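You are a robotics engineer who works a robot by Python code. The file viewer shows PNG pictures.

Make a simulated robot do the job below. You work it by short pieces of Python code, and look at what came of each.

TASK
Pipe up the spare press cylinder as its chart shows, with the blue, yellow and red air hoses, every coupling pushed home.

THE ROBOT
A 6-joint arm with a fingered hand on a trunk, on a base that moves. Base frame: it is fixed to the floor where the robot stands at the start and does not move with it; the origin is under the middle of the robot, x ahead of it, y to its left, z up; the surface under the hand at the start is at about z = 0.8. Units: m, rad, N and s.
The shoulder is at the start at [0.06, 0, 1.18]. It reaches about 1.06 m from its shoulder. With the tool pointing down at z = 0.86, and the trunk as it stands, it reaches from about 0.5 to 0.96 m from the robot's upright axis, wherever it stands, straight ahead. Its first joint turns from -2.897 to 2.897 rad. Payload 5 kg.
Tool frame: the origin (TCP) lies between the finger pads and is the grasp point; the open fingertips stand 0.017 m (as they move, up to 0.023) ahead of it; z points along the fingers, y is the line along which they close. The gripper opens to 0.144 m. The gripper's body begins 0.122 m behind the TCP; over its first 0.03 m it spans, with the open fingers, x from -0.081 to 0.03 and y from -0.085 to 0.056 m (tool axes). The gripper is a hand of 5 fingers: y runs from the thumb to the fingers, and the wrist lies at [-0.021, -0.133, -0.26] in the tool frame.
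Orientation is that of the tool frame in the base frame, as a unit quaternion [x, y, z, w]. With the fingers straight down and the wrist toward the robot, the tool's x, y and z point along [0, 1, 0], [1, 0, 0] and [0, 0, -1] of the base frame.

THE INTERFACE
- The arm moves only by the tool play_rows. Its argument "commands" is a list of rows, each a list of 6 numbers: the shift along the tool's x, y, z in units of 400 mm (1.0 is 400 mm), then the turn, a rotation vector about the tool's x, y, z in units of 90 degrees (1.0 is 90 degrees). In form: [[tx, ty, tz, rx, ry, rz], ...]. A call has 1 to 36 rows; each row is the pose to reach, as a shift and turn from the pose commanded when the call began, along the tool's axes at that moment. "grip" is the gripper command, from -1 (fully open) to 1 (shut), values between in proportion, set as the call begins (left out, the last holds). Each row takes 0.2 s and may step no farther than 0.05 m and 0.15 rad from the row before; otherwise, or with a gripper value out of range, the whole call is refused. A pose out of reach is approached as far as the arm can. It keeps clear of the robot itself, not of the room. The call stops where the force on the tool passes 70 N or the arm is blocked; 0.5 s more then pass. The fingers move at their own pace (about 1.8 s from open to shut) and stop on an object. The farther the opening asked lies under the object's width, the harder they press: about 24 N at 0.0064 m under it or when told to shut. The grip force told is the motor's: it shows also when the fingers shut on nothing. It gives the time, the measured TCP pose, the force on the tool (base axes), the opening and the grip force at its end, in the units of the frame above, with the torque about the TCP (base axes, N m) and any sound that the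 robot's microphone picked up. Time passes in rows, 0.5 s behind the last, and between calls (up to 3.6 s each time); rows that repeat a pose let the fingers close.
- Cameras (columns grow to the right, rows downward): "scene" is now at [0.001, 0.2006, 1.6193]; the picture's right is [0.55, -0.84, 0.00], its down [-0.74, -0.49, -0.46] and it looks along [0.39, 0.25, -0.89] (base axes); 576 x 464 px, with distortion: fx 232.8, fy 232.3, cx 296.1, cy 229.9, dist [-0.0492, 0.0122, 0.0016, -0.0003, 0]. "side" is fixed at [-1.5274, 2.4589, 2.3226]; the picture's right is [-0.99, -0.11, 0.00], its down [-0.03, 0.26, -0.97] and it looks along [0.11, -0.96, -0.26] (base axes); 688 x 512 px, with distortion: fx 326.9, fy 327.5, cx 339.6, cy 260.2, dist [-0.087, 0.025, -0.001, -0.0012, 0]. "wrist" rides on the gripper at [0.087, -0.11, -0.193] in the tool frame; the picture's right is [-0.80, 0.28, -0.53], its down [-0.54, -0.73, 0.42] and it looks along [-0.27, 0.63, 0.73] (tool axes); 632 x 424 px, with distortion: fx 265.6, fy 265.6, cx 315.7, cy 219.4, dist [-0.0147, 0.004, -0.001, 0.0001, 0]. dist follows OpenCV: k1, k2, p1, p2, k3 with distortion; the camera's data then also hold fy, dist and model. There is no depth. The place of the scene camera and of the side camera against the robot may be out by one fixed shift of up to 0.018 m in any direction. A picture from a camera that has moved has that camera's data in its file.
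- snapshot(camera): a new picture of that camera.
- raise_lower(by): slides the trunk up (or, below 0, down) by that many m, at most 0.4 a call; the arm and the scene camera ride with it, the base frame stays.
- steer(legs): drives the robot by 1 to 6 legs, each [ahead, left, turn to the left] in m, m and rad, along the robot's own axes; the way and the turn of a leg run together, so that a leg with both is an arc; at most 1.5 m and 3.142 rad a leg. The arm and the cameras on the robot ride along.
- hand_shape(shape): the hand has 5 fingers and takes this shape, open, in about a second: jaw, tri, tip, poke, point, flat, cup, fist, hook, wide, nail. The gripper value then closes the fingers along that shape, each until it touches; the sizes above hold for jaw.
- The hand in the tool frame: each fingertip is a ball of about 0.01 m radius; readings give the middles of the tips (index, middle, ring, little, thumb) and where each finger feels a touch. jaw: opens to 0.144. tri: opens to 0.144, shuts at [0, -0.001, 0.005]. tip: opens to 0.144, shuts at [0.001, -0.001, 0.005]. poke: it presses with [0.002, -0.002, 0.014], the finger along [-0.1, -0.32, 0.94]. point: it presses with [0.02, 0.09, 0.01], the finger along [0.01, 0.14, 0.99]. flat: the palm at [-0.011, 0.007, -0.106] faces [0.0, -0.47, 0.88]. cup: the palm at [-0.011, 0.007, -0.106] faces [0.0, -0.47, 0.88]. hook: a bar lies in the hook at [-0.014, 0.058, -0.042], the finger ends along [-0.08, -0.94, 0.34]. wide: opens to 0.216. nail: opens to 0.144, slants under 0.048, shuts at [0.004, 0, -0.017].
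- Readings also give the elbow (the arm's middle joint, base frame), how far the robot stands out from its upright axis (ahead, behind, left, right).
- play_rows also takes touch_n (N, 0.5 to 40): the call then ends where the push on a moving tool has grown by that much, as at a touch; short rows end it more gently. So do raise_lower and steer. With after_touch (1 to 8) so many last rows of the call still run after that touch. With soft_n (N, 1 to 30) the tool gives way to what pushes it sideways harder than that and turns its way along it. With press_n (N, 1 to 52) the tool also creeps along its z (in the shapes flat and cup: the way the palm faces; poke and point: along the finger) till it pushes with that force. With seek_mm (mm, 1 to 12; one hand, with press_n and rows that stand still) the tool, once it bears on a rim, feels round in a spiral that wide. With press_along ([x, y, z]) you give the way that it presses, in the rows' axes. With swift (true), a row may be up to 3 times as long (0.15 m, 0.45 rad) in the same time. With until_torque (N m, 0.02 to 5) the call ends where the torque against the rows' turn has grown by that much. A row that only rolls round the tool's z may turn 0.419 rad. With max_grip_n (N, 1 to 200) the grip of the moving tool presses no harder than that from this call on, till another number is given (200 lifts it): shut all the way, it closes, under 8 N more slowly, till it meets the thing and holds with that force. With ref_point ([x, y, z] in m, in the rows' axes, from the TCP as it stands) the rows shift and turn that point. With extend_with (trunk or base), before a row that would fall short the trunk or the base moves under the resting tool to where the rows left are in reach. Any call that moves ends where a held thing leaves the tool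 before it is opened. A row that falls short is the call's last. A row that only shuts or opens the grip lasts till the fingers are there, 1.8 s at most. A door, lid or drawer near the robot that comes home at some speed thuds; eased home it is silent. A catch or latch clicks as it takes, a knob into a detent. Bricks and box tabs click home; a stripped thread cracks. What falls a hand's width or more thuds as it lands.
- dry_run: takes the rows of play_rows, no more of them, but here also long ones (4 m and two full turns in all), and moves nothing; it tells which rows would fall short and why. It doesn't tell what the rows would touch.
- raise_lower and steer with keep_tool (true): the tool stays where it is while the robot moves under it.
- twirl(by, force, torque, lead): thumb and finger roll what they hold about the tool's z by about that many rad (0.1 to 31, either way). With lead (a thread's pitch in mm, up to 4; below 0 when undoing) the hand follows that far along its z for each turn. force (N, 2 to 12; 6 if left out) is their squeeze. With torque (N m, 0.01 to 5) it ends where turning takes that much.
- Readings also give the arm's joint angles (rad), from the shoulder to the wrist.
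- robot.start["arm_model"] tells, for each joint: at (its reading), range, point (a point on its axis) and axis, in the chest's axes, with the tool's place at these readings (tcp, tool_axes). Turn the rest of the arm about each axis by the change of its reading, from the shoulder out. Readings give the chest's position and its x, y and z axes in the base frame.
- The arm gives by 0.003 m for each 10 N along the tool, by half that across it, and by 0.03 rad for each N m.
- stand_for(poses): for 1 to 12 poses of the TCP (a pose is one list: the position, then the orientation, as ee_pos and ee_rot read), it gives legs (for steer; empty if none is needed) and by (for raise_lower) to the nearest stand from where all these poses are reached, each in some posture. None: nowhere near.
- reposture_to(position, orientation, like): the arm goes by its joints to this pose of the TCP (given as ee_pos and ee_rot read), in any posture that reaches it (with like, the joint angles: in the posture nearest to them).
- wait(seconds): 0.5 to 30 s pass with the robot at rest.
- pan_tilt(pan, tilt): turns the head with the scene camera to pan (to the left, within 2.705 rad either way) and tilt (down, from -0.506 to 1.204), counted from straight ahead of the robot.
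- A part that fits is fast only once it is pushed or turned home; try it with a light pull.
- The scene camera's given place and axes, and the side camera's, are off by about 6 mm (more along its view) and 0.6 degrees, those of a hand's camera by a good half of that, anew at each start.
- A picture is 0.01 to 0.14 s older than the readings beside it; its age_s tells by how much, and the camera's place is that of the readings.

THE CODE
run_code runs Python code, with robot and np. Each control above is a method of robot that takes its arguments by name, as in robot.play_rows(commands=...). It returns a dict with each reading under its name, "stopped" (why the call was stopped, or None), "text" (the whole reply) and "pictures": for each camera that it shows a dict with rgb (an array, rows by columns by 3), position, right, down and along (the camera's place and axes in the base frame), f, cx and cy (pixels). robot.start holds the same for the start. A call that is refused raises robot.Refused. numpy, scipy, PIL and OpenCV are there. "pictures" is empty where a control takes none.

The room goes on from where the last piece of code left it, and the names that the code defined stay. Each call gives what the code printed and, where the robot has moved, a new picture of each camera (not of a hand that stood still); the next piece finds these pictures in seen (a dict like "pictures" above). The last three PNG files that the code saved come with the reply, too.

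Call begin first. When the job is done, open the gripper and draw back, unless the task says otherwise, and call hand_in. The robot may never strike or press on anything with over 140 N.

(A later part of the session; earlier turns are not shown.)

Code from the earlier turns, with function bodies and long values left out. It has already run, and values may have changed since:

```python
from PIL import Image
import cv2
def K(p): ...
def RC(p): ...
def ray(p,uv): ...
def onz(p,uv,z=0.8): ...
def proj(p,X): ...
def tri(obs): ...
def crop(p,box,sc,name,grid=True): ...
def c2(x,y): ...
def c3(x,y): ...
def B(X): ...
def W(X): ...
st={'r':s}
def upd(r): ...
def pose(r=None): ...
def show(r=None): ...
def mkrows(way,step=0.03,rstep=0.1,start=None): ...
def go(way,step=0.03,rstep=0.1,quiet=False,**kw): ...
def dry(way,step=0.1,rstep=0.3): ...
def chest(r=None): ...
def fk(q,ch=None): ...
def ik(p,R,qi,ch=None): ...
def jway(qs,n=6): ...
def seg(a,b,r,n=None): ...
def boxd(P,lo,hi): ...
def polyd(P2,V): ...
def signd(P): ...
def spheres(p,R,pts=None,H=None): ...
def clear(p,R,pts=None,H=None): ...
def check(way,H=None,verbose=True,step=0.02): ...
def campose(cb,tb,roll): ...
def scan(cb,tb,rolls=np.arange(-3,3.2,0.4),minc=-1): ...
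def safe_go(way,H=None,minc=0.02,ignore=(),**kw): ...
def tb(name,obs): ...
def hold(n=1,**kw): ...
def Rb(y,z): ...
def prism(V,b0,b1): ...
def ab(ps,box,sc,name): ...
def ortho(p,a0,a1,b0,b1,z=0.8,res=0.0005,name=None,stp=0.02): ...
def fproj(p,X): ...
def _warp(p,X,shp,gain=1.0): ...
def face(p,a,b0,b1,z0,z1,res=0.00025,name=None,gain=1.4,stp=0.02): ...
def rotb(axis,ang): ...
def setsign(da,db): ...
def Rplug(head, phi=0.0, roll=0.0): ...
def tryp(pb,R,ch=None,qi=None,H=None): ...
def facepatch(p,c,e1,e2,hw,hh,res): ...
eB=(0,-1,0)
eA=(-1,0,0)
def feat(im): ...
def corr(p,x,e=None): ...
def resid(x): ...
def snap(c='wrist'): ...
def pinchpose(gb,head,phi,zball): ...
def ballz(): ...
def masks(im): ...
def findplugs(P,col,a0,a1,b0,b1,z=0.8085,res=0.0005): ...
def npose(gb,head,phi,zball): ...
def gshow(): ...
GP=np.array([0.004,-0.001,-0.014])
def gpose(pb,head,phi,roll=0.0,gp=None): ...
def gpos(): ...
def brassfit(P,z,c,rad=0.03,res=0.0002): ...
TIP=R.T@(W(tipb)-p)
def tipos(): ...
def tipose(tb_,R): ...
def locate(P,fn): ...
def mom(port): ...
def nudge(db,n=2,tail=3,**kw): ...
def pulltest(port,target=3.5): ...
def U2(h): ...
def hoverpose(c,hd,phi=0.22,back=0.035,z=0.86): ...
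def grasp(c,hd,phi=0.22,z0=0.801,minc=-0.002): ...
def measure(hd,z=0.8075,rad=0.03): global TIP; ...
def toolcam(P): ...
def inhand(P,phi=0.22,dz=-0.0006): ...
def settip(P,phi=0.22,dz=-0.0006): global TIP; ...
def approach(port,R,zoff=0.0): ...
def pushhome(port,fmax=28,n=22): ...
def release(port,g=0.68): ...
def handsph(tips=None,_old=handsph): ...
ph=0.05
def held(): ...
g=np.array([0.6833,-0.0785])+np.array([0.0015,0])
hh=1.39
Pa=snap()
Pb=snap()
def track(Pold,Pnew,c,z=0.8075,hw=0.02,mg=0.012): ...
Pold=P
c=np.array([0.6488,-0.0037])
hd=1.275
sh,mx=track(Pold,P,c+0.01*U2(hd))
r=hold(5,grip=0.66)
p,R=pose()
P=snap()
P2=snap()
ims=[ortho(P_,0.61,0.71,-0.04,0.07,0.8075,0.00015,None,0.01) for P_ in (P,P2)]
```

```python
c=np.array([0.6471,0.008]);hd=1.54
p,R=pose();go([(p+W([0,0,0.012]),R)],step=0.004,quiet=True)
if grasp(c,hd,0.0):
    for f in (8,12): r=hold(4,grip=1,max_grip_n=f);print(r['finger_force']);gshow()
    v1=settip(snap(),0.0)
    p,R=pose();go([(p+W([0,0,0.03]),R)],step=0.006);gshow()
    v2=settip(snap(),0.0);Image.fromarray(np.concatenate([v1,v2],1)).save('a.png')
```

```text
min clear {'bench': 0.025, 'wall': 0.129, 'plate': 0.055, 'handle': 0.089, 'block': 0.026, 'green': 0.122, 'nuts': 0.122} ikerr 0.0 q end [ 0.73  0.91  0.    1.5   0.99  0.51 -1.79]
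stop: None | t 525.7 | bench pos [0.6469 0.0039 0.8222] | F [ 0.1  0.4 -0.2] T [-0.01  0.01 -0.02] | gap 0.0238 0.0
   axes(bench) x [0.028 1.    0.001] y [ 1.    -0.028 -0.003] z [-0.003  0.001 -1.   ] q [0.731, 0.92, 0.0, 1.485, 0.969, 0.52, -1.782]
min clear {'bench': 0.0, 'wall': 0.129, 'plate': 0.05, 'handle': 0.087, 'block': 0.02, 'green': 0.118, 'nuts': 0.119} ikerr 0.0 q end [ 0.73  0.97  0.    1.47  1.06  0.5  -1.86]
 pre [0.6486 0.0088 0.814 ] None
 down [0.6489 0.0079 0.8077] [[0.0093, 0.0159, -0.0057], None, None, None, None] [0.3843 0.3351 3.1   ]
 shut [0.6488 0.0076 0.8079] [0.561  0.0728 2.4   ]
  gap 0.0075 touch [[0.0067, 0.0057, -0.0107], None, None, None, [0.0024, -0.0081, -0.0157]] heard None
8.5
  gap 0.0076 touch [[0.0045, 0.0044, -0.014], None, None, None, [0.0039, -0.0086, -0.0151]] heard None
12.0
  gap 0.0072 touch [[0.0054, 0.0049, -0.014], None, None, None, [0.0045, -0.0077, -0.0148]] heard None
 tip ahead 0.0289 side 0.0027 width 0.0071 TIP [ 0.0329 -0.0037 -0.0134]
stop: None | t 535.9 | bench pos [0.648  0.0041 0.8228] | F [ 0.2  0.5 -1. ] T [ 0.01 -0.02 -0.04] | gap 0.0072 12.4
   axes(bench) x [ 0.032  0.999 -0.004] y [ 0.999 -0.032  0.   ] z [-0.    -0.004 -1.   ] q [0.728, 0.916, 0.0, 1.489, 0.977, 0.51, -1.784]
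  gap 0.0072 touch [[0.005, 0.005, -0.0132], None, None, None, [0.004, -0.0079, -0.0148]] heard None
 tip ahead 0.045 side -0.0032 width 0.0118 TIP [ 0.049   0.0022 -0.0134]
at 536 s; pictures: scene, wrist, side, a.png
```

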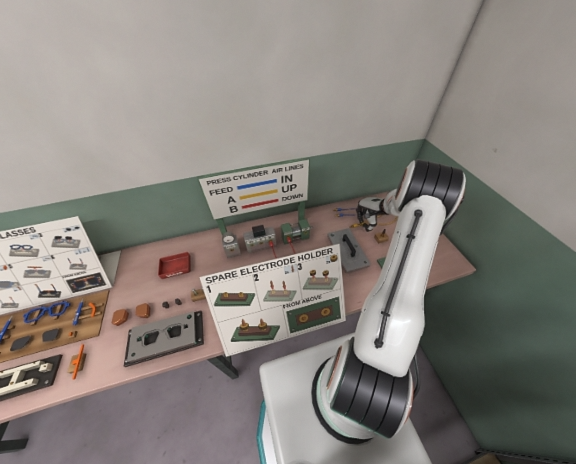

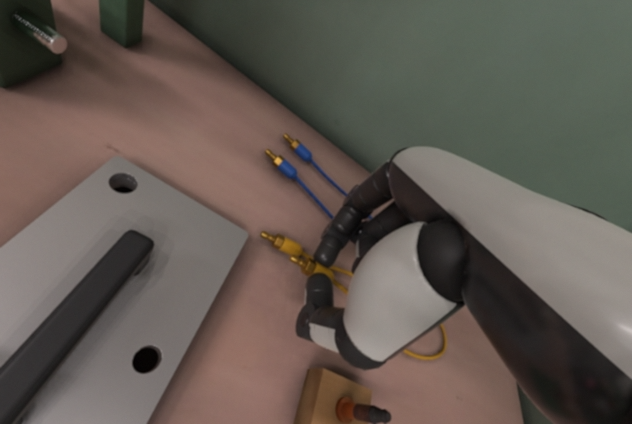

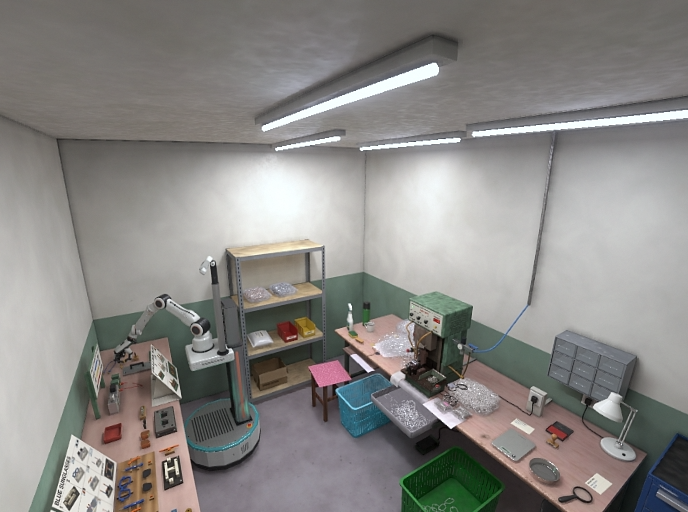

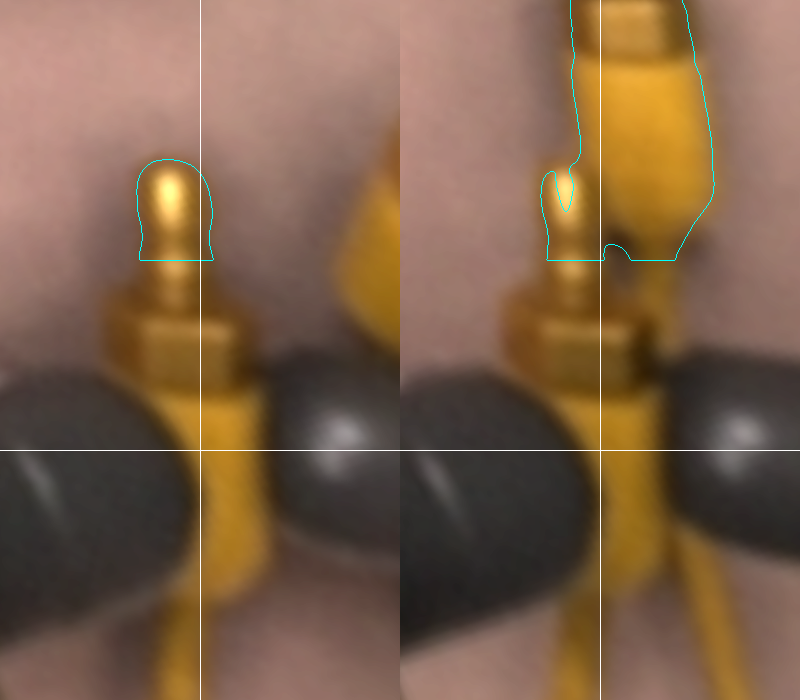

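```python
safe_go([gpose([0.655,0.0,0.95],1.3,0),gpose([0.66,0.01,1.08],0.95,0)],step=0.009,rstep=0.05,minc=0.005);gshow()
if held():
    safe_go([gpose([0.665,0.03,1.22],0.8,0),gpose([0.655,0.06,1.34],0.7,0)],step=0.009,rstep=0.05);gshow()
Pa=snap();S=snap('scene');crop(S,(320,80,440,260),6,'a.png');crop(Pa,(150,200,370,400),4,'b.png')
```

```text
min clear {'bench': 0.047, 'wall': 0.131, 'plate': 0.065, 'handle': 0.092, 'block': 0.041, 'green': 0.138, 'nuts': 0.142} ikerr 0.0 q end [ 0.6   0.46  0.    1.58 -0.18  0.53 -0.08]
stop: None | t 541.9 | bench pos [0.6598 0.0057 1.0673] | F [-0.5 -0.4  0.5] T [0.03 0.01 0.  ] | gap 0.0072 12.1
   axes(bench) x [0.578 0.816 0.001] y [ 0.816 -0.578 -0.004] z [-0.003  0.004 -1.   ] q [0.6, 0.471, 0.0, 1.557, -0.164, 0.543, -0.101]
  gap 0.0072 touch [[0.0057, 0.0051, -0.0137], None, None, None, [0.0042, -0.0083, -0.015]] heard None
min clear {'wall': 0.132} ikerr 0.0 q end [ 0.46  0.31  0.    1.15 -0.63  1.29  0.11]
stop: None | t 548.7 | bench pos [0.6511 0.0581 1.324 ] | F [ 0.3 -0.1 -0.6] T [-0.03 -0.   -0.01] | gap 0.0071 11.6
   axes(bench) x [ 0.764  0.646 -0.004] y [ 0.646 -0.764  0.002] z [-0.002 -0.004 -1.   ] q [0.466, 0.309, 0.0, 1.157, -0.634, 1.279, 0.106]
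  gap 0.0071 touch [[0.0049, 0.0053, -0.0142], None, None, None, [0.0036, -0.008, -0.0147]] heard None
at 549 s; pictures: scene, wrist, side, a.png, b.png
```

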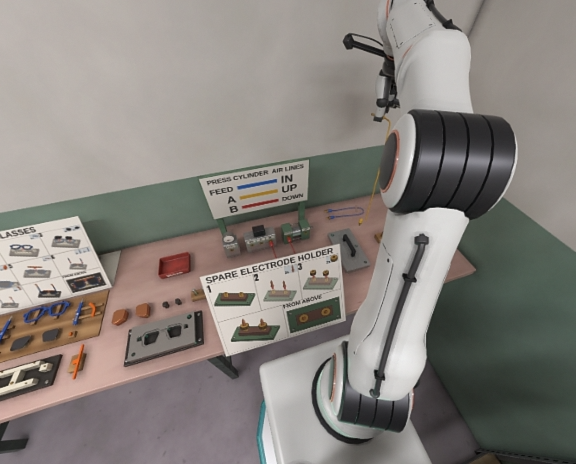

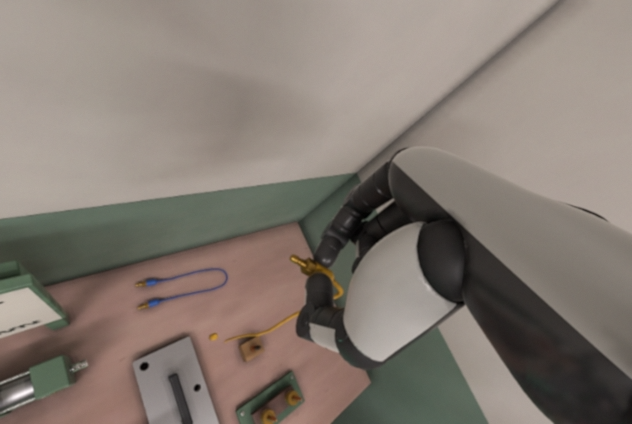

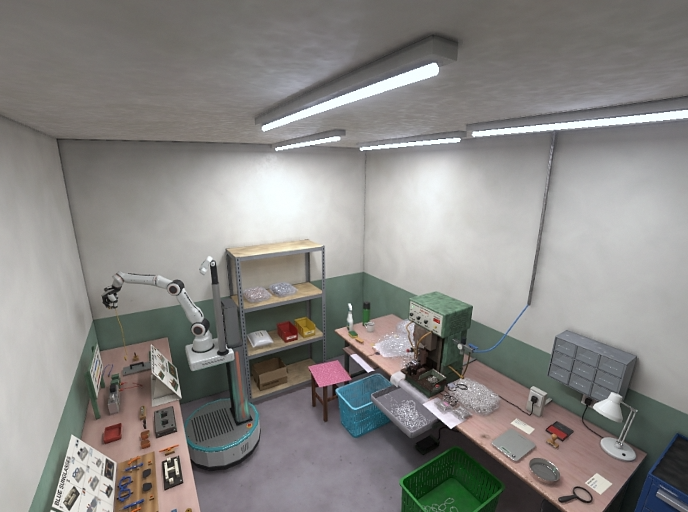

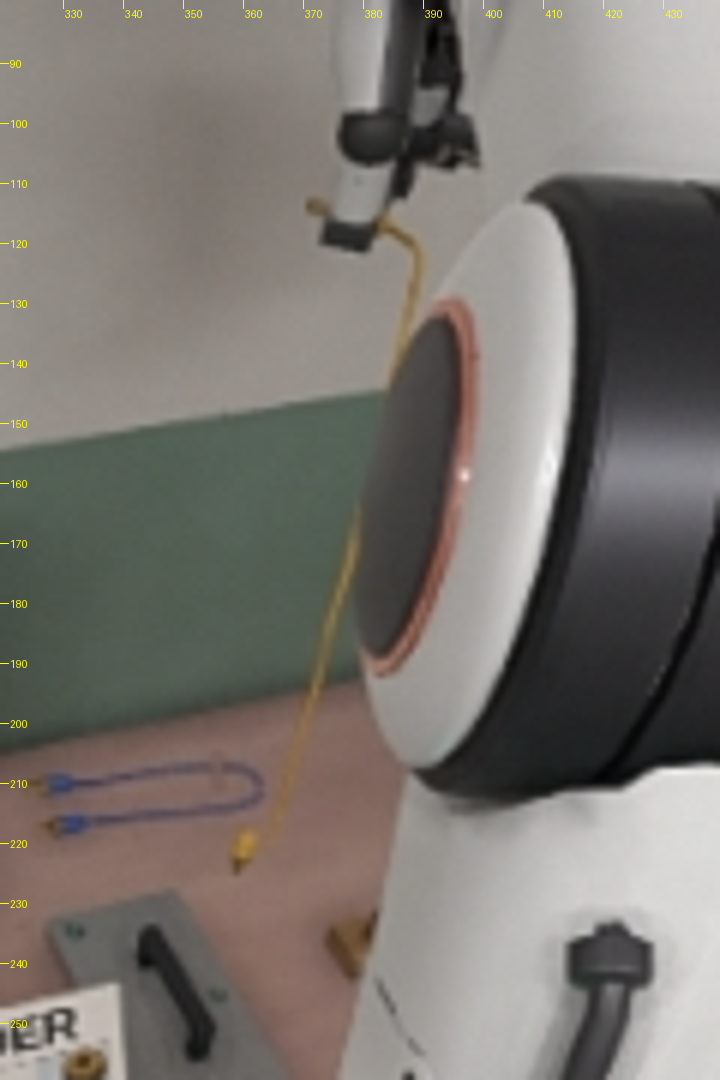

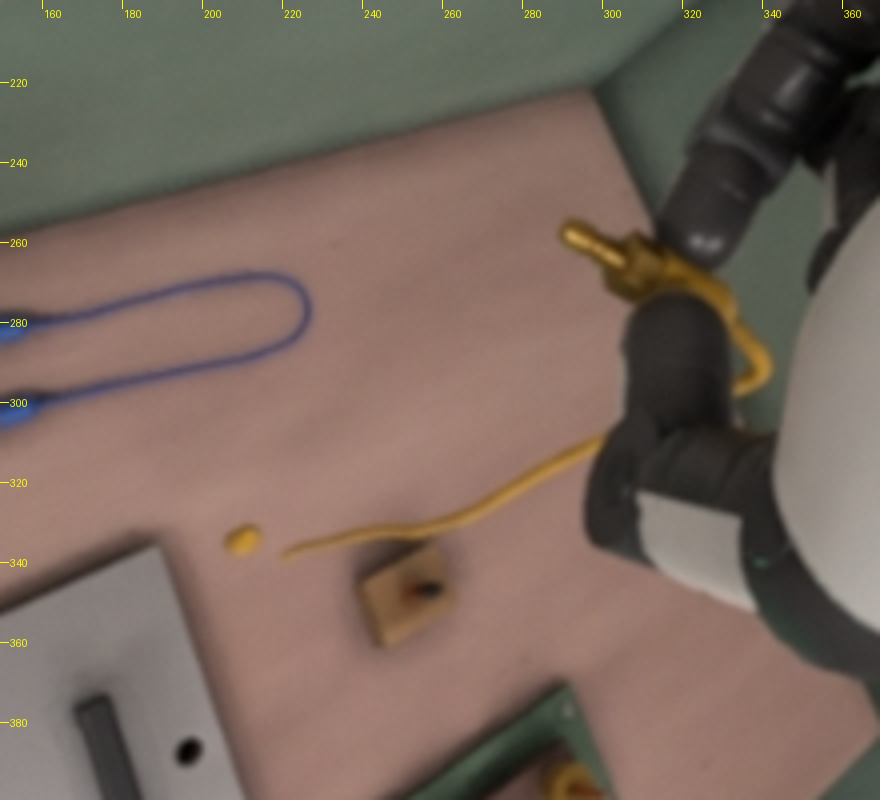

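```python
X,e=tri([(Pa,(210.5,334.5)),(S,(360,220.5))]);print(B(X),e,gpos());hang=gpos()[2]-B(X)[2]+0.032;print('hang',hang)
zt=0.801+hang
safe_go([gpose([0.655,0.16,max(1.34,zt+0.06)],0.3,0),gpose([0.61,0.245,max(1.33,zt+0.05)],0,0)],step=0.008,rstep=0.05);gshow()
if held():
    upd(robot.wait(seconds=1.5))
    safe_go([gpose([0.61,0.245,zt],0,0),gpose([0.59,0.265,zt-0.035],0,0),gpose([0.565,0.30,zt-0.10],0,0)],step=0.006);gshow()
Pa=snap();ortho(Pa,0.44,0.7,0.16,0.55,0.807,0.0004,'a.png',0.04)
```

```text
[0.6353 0.0405 0.8803] [array([ 3.3, -0.1]), array([-1.5,  0.1])] [0.6535 0.0615 1.338 ]
hang 0.4896670307643394
min clear {'wall': 0.126} ikerr 0.0 q end [ 0.03  0.23  0.    1.25 -1.31  1.99  0.85]
stop: None | t 558.7 | bench pos [0.6055 0.2453 1.3279] | F [-0.3  0.4 -1.1] T [ 0.03 -0.03  0.  ] | gap 0.0071 12.2
   axes(bench) x [1.    0.001 0.003] y [ 0.001 -1.     0.003] z [ 0.003 -0.003 -1.   ] q [0.031, 0.236, 0.0, 1.246, -1.304, 1.986, 0.845]
  gap 0.0071 touch [[0.005, 0.0051, -0.0138], None, None, None, [0.0043, -0.0082, -0.0148]] heard None
min clear {'wall': 0.135} ikerr 0.0 q end [-0.08  0.11  0.    1.77 -1.15  1.65  1.34]
stop: None | t 566.8 | bench pos [0.5606 0.3    1.1778] | F [-0.5  0.5 -0.5] T [-0.01 -0.01  0.  ] | gap 0.0071 11.8
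   axes(bench) x [ 1.    -0.003  0.004] y [-0.003 -1.    -0.005] z [ 0.004  0.005 -1.   ] q [-0.075, 0.113, 0.0, 1.763, -1.145, 1.641, 1.33]
  gap 0.0071 touch [[0.0046, 0.0052, -0.0137], None, None, None, [0.0039, -0.0067, -0.0147]] heard None
at 567 s; pictures: scene, wrist, side, a.png
```

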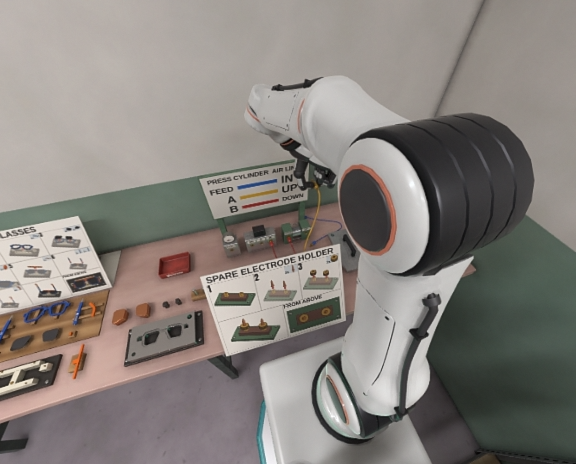

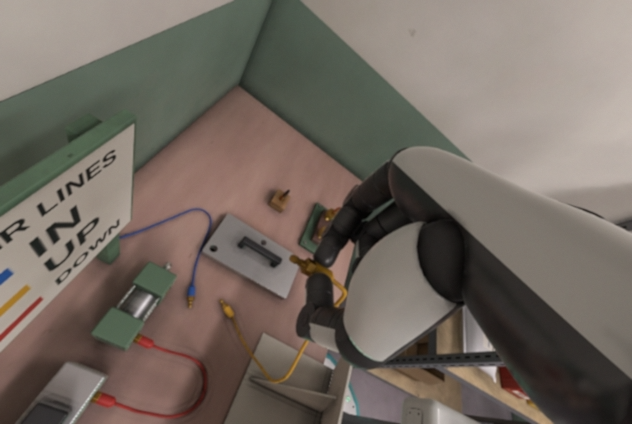

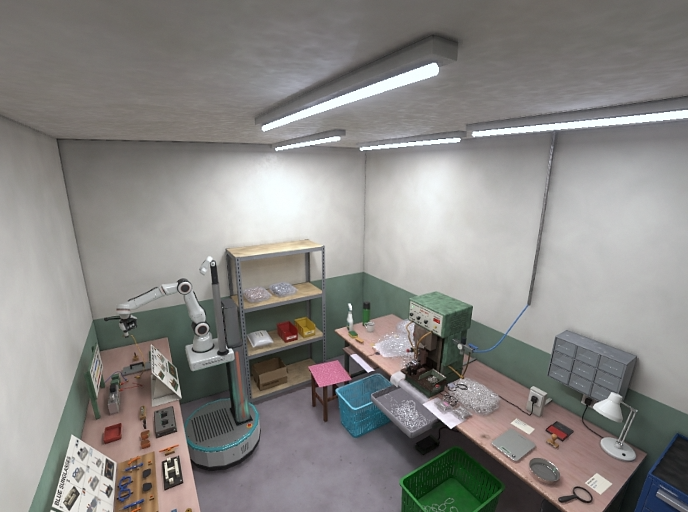

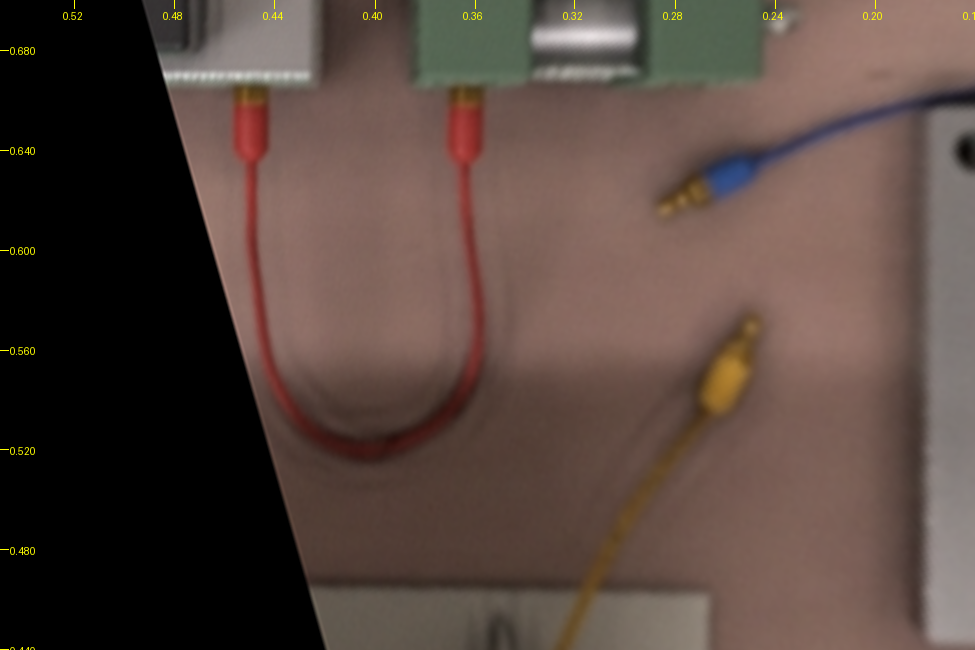

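```python
import inspect
S=snap('scene');P=snap()
from PIL import Image
Image.fromarray(S['rgb']).resize((1152,928),Image.LANCZOS).save('s.png')
Image.fromarray(P['rgb']).resize((1264,848),Image.LANCZOS).save('w.png')
ortho(P,0.45,0.86,-0.05,0.65,0.808,0.0006,'o.png',0.05)
show();gshow()
print(findplugs(P,'blue',0.45,0.86,-0.05,0.65))
```

```text
stop: None | t 566.8 | bench pos [0.5606 0.3    1.1778] | F [-0.5  0.5 -0.5] T [-0.01 -0.01  0.  ] | gap 0.0071 11.8
   axes(bench) x [ 1.    -0.003  0.004] y [-0.003 -1.    -0.005] z [ 0.004  0.005 -1.   ] q [-0.075, 0.113, 0.0, 1.763, -1.145, 1.641, 1.33]
  gap 0.0071 touch [[0.0046, 0.0052, -0.0137], None, None, None, [0.0039, -0.0067, -0.0147]] heard None
[(array([0.6002, 0.2774]), 2.247081199842077, 234)]
at 571 s; pictures: s.png, w.png, o.png
```

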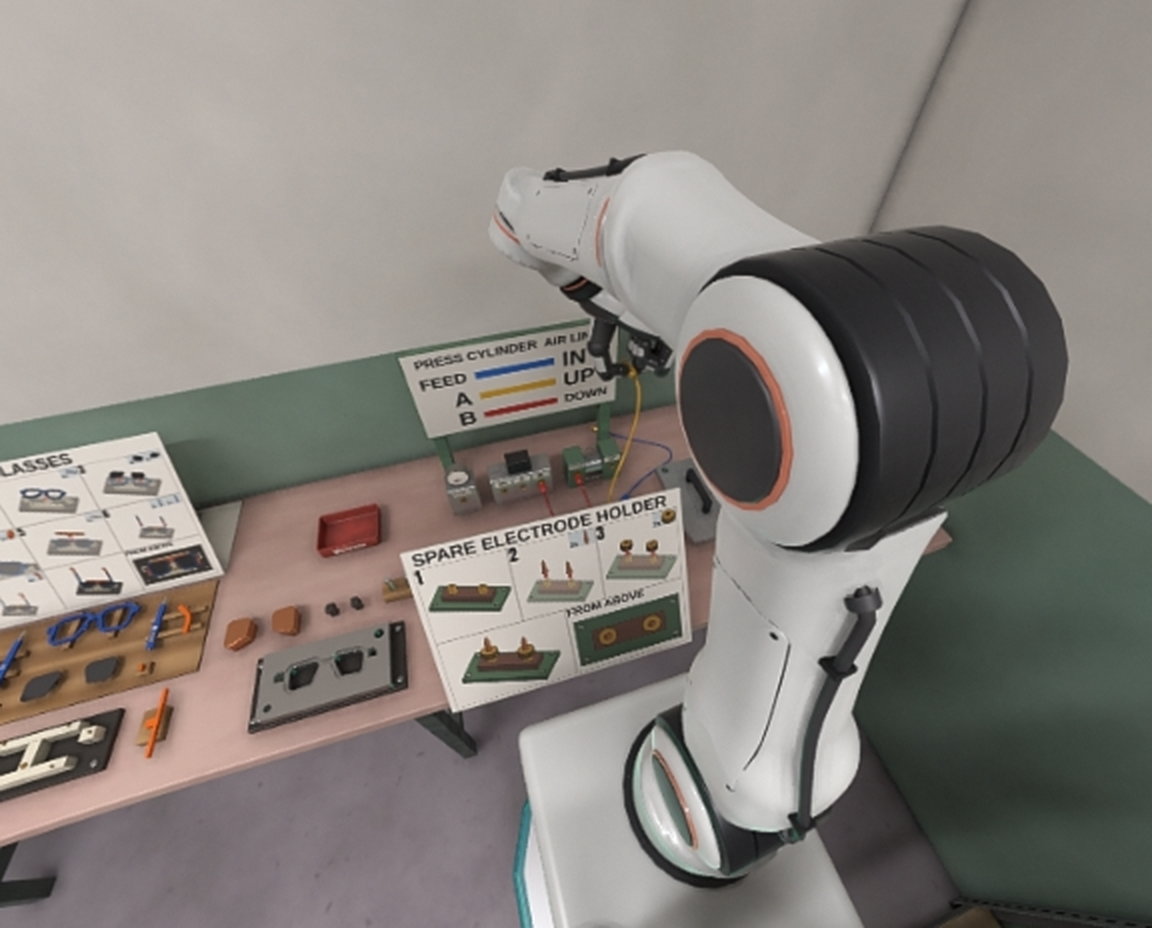

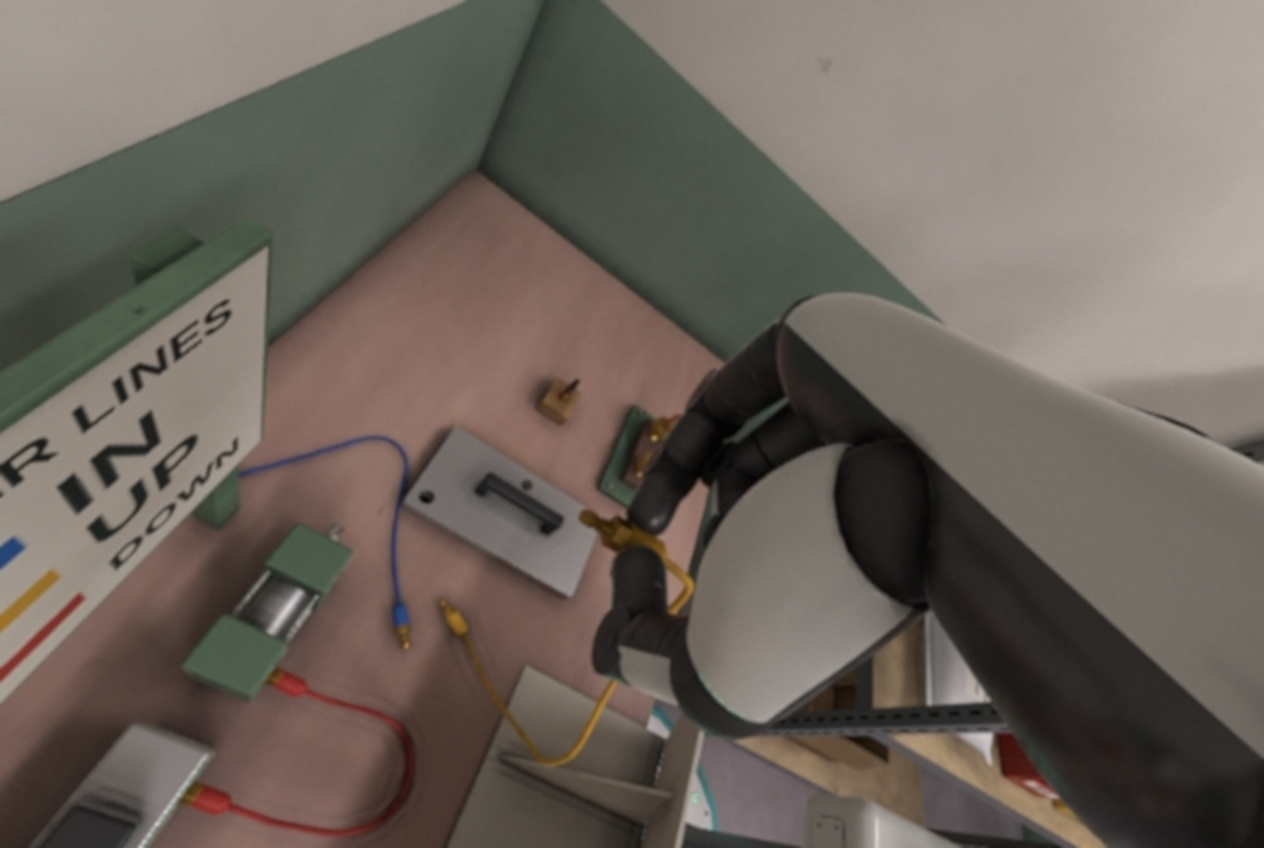

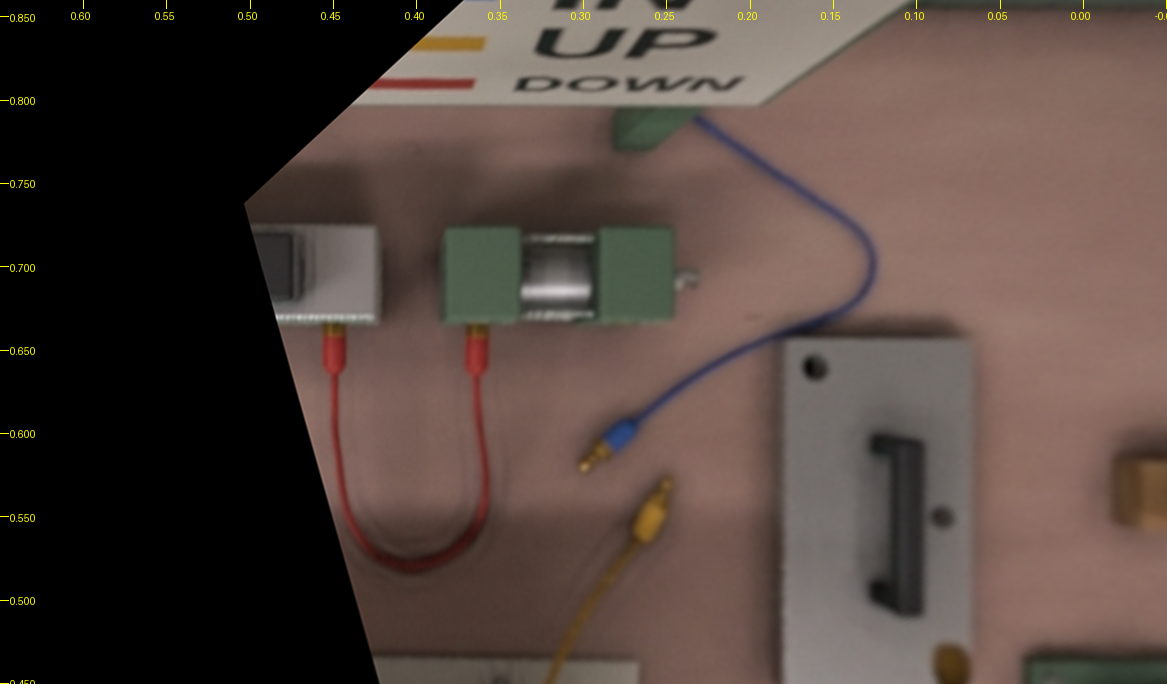

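```python
S=snap('scene');P=snap()
crop_=Image.fromarray(S['rgb']).crop((260,180,360,270)).resize((1000,900),Image.LANCZOS);crop_.save('s.png')
ortho(P,0.45,0.86,-0.05,0.65,0.808,0.0006,'o.png',0.05)
print(findplugs(P,'blue',0.45,0.86,-0.05,0.65))
```

```text
[(array([0.5675, 0.2872]), 2.431617998134103, 253)]
at 574 s; pictures: s.png, o.png
```

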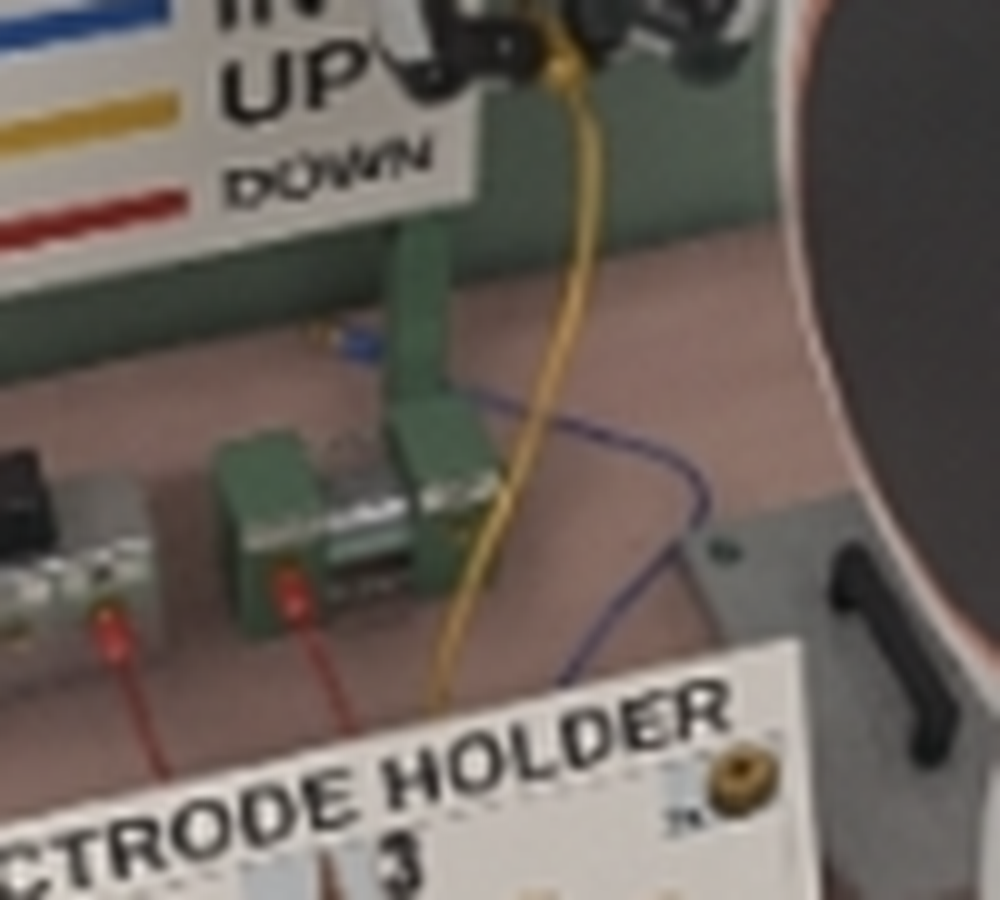

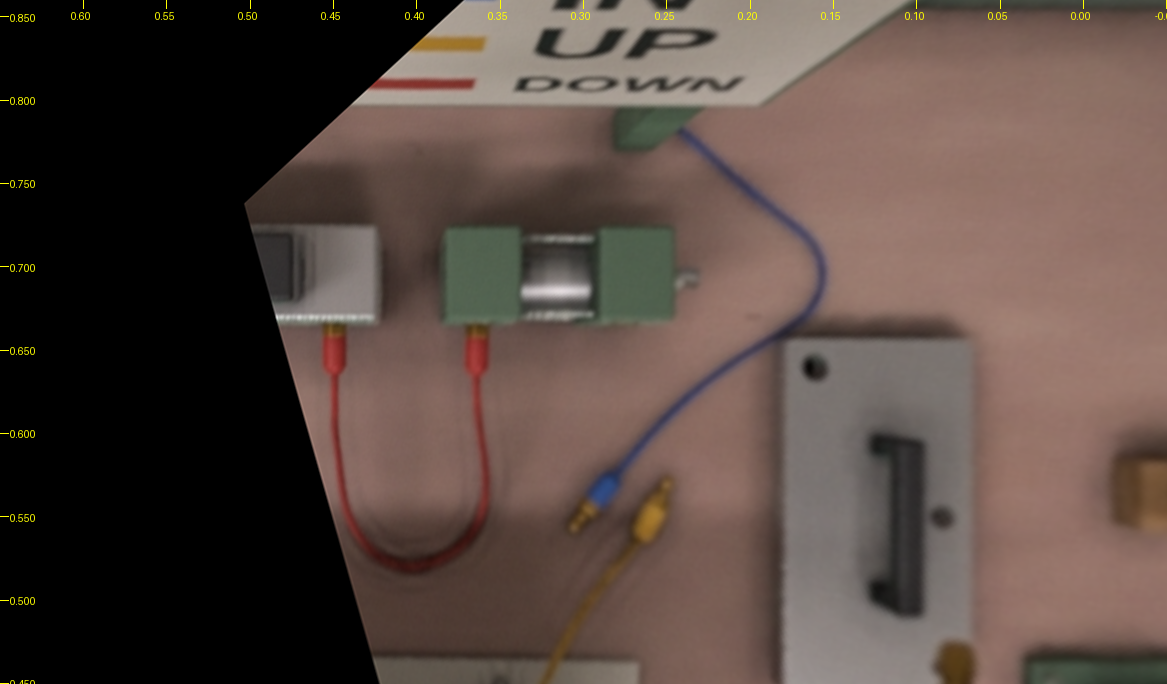

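```python
ims=[]
for i in range(4):
    P=snap();print(st['r']['time'],findplugs(P,'blue',0.45,0.86,-0.05,0.65))
    ims.append(ortho(P,0.44,0.82,0.05,0.5,0.808,0.0008,None,0.05))
    if i<3: upd(robot.wait(seconds=1.5))
w,h=ims[0].size
o=Image.new('RGB',(2*w,2*h))
for i,m in enumerate(ims): o.paste(m,((i%2)*w,(i//2)*h))
o.save('o.png')
S=snap('scene')
crop_=Image.fromarray(S['rgb']).crop((260,180,360,270)).resize((1000,900),Image.LANCZOS);crop_.save('s.png')
```

```text
566.8 [(array([0.5442, 0.2897]), -2.6020485637708153, 269)]
578.8 [(array([0.5442, 0.2895]), -2.5450812224275117, 282)]
580.2 [(array([0.5441, 0.2895]), -2.5603622818806793, 278)]
581.8 [(array([0.5439, 0.2897]), -2.6321740836175183, 270)]
at 582 s; pictures: scene, wrist, side, o.png, s.png
```

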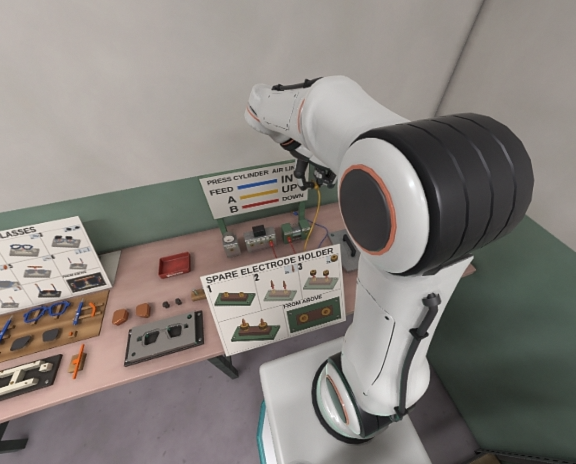

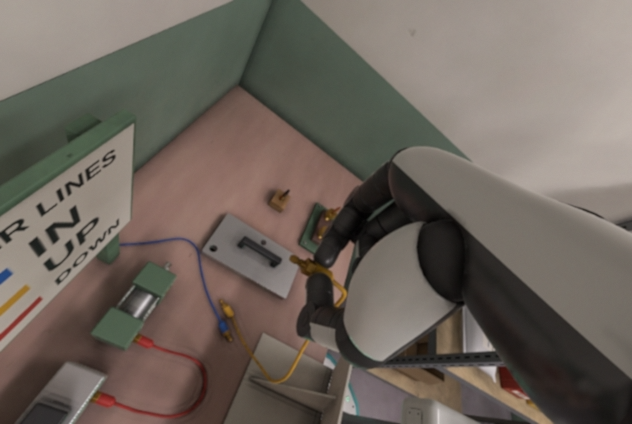

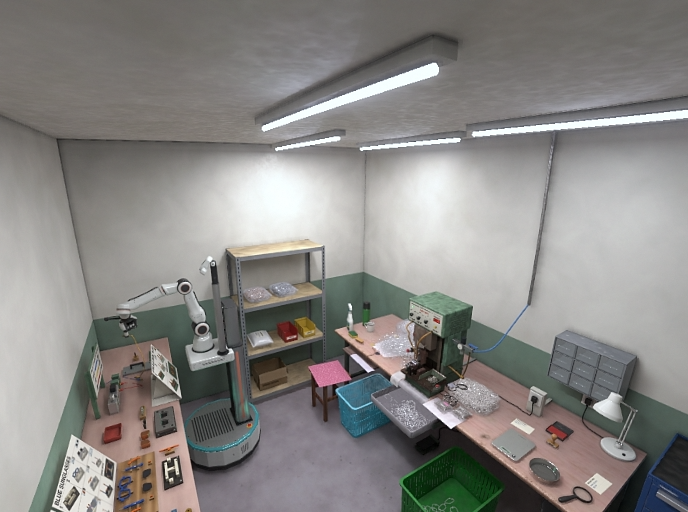

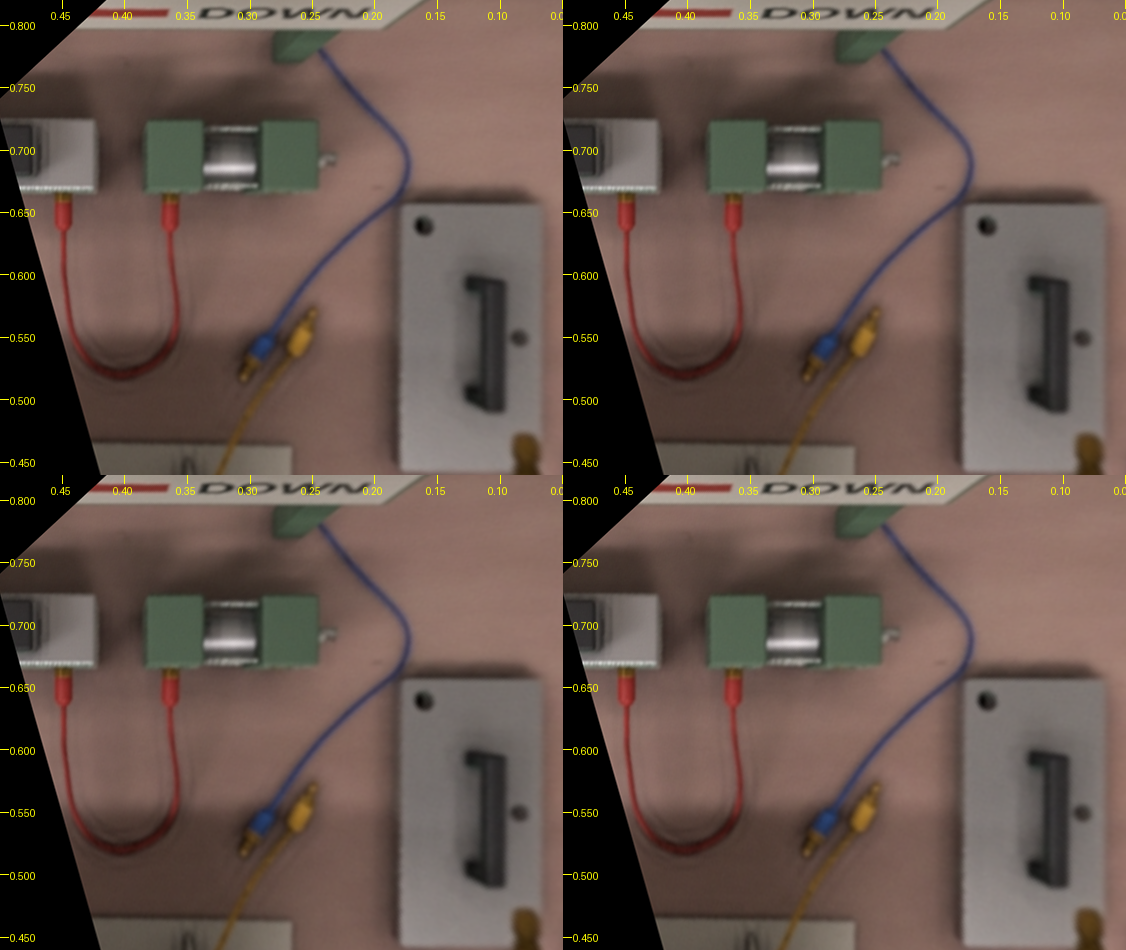

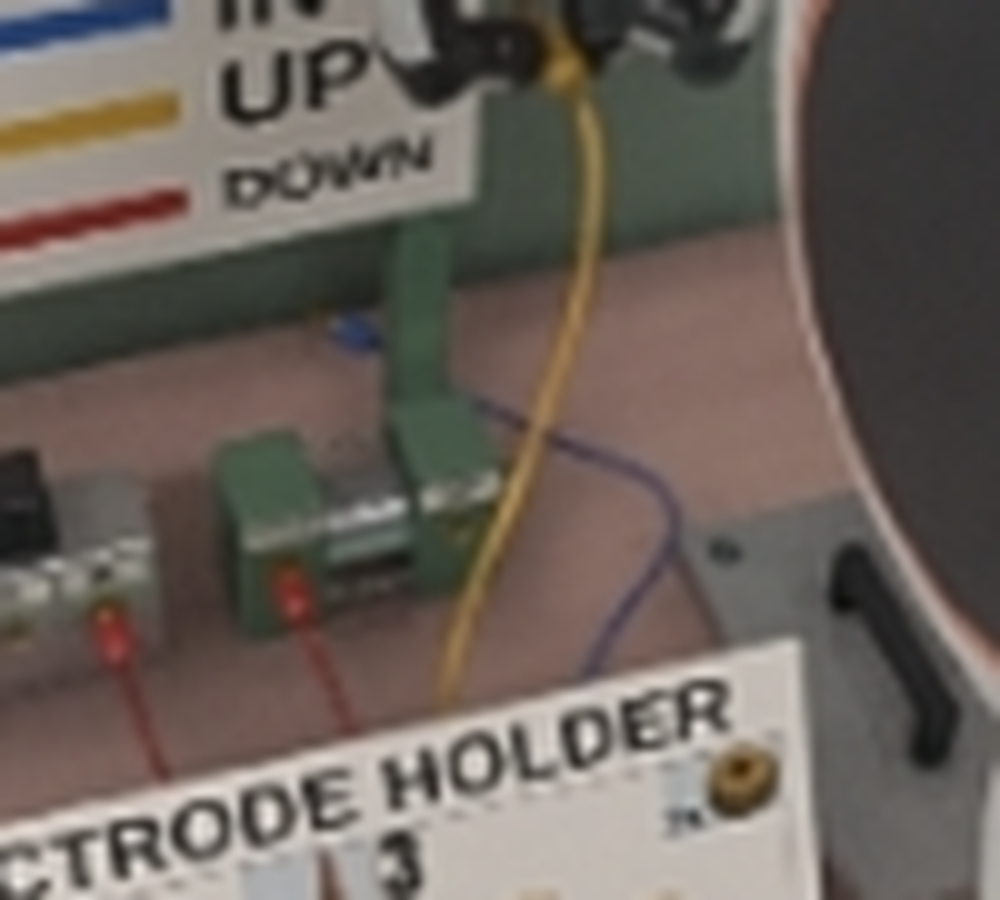

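```python
print(gpos(),GP,TIP)
way=[gpose([0.575,0.39,1.06],0,0),gpose([0.595,0.47,0.95],0,0)]
r=safe_go(way,step=0.012,minc=0.012)
gshow()
P=snap();Image.fromarray(P['rgb']).resize((1264,848),Image.LANCZOS).save('w.png')
ortho(P,0.40,0.80,0.1,0.65,0.808,0.0006,'o.png',0.05)
```

```text
[0.5646 0.3007 1.1917] [ 0.004 -0.001 -0.014] [ 0.049   0.0039 -0.0134]
min clear {'sign': 0.076, 'chart': 0.048, 'bench': 0.141, 'ribR': 0.108, 'ribL': 0.125, 'units': 0.084, 'knob': 0.074, 'gauge': 0.098} ikerr 0.0 q end [-0.39  0.59  0.    1.74 -1.04  1.4   1.93]
stop: None | t 588.0 | bench pos [0.5922 0.467  0.9356] | F [-0.4 -0.1 -0.3] T [0. 0. 0.] | gap 0.0054 12.0
   axes(bench) x [ 1.    -0.003 -0.003] y [-0.003 -1.     0.001] z [-0.003 -0.001 -1.   ] q [-0.38, 0.59, 0.0, 1.742, -1.042, 1.388, 1.932]
  gap 0.0054 touch [[0.005, 0.0046, -0.0142], None, None, None, [0.0033, -0.0069, -0.0145]] heard None
at 588 s; pictures: scene, wrist, side, w.png, o.png
```

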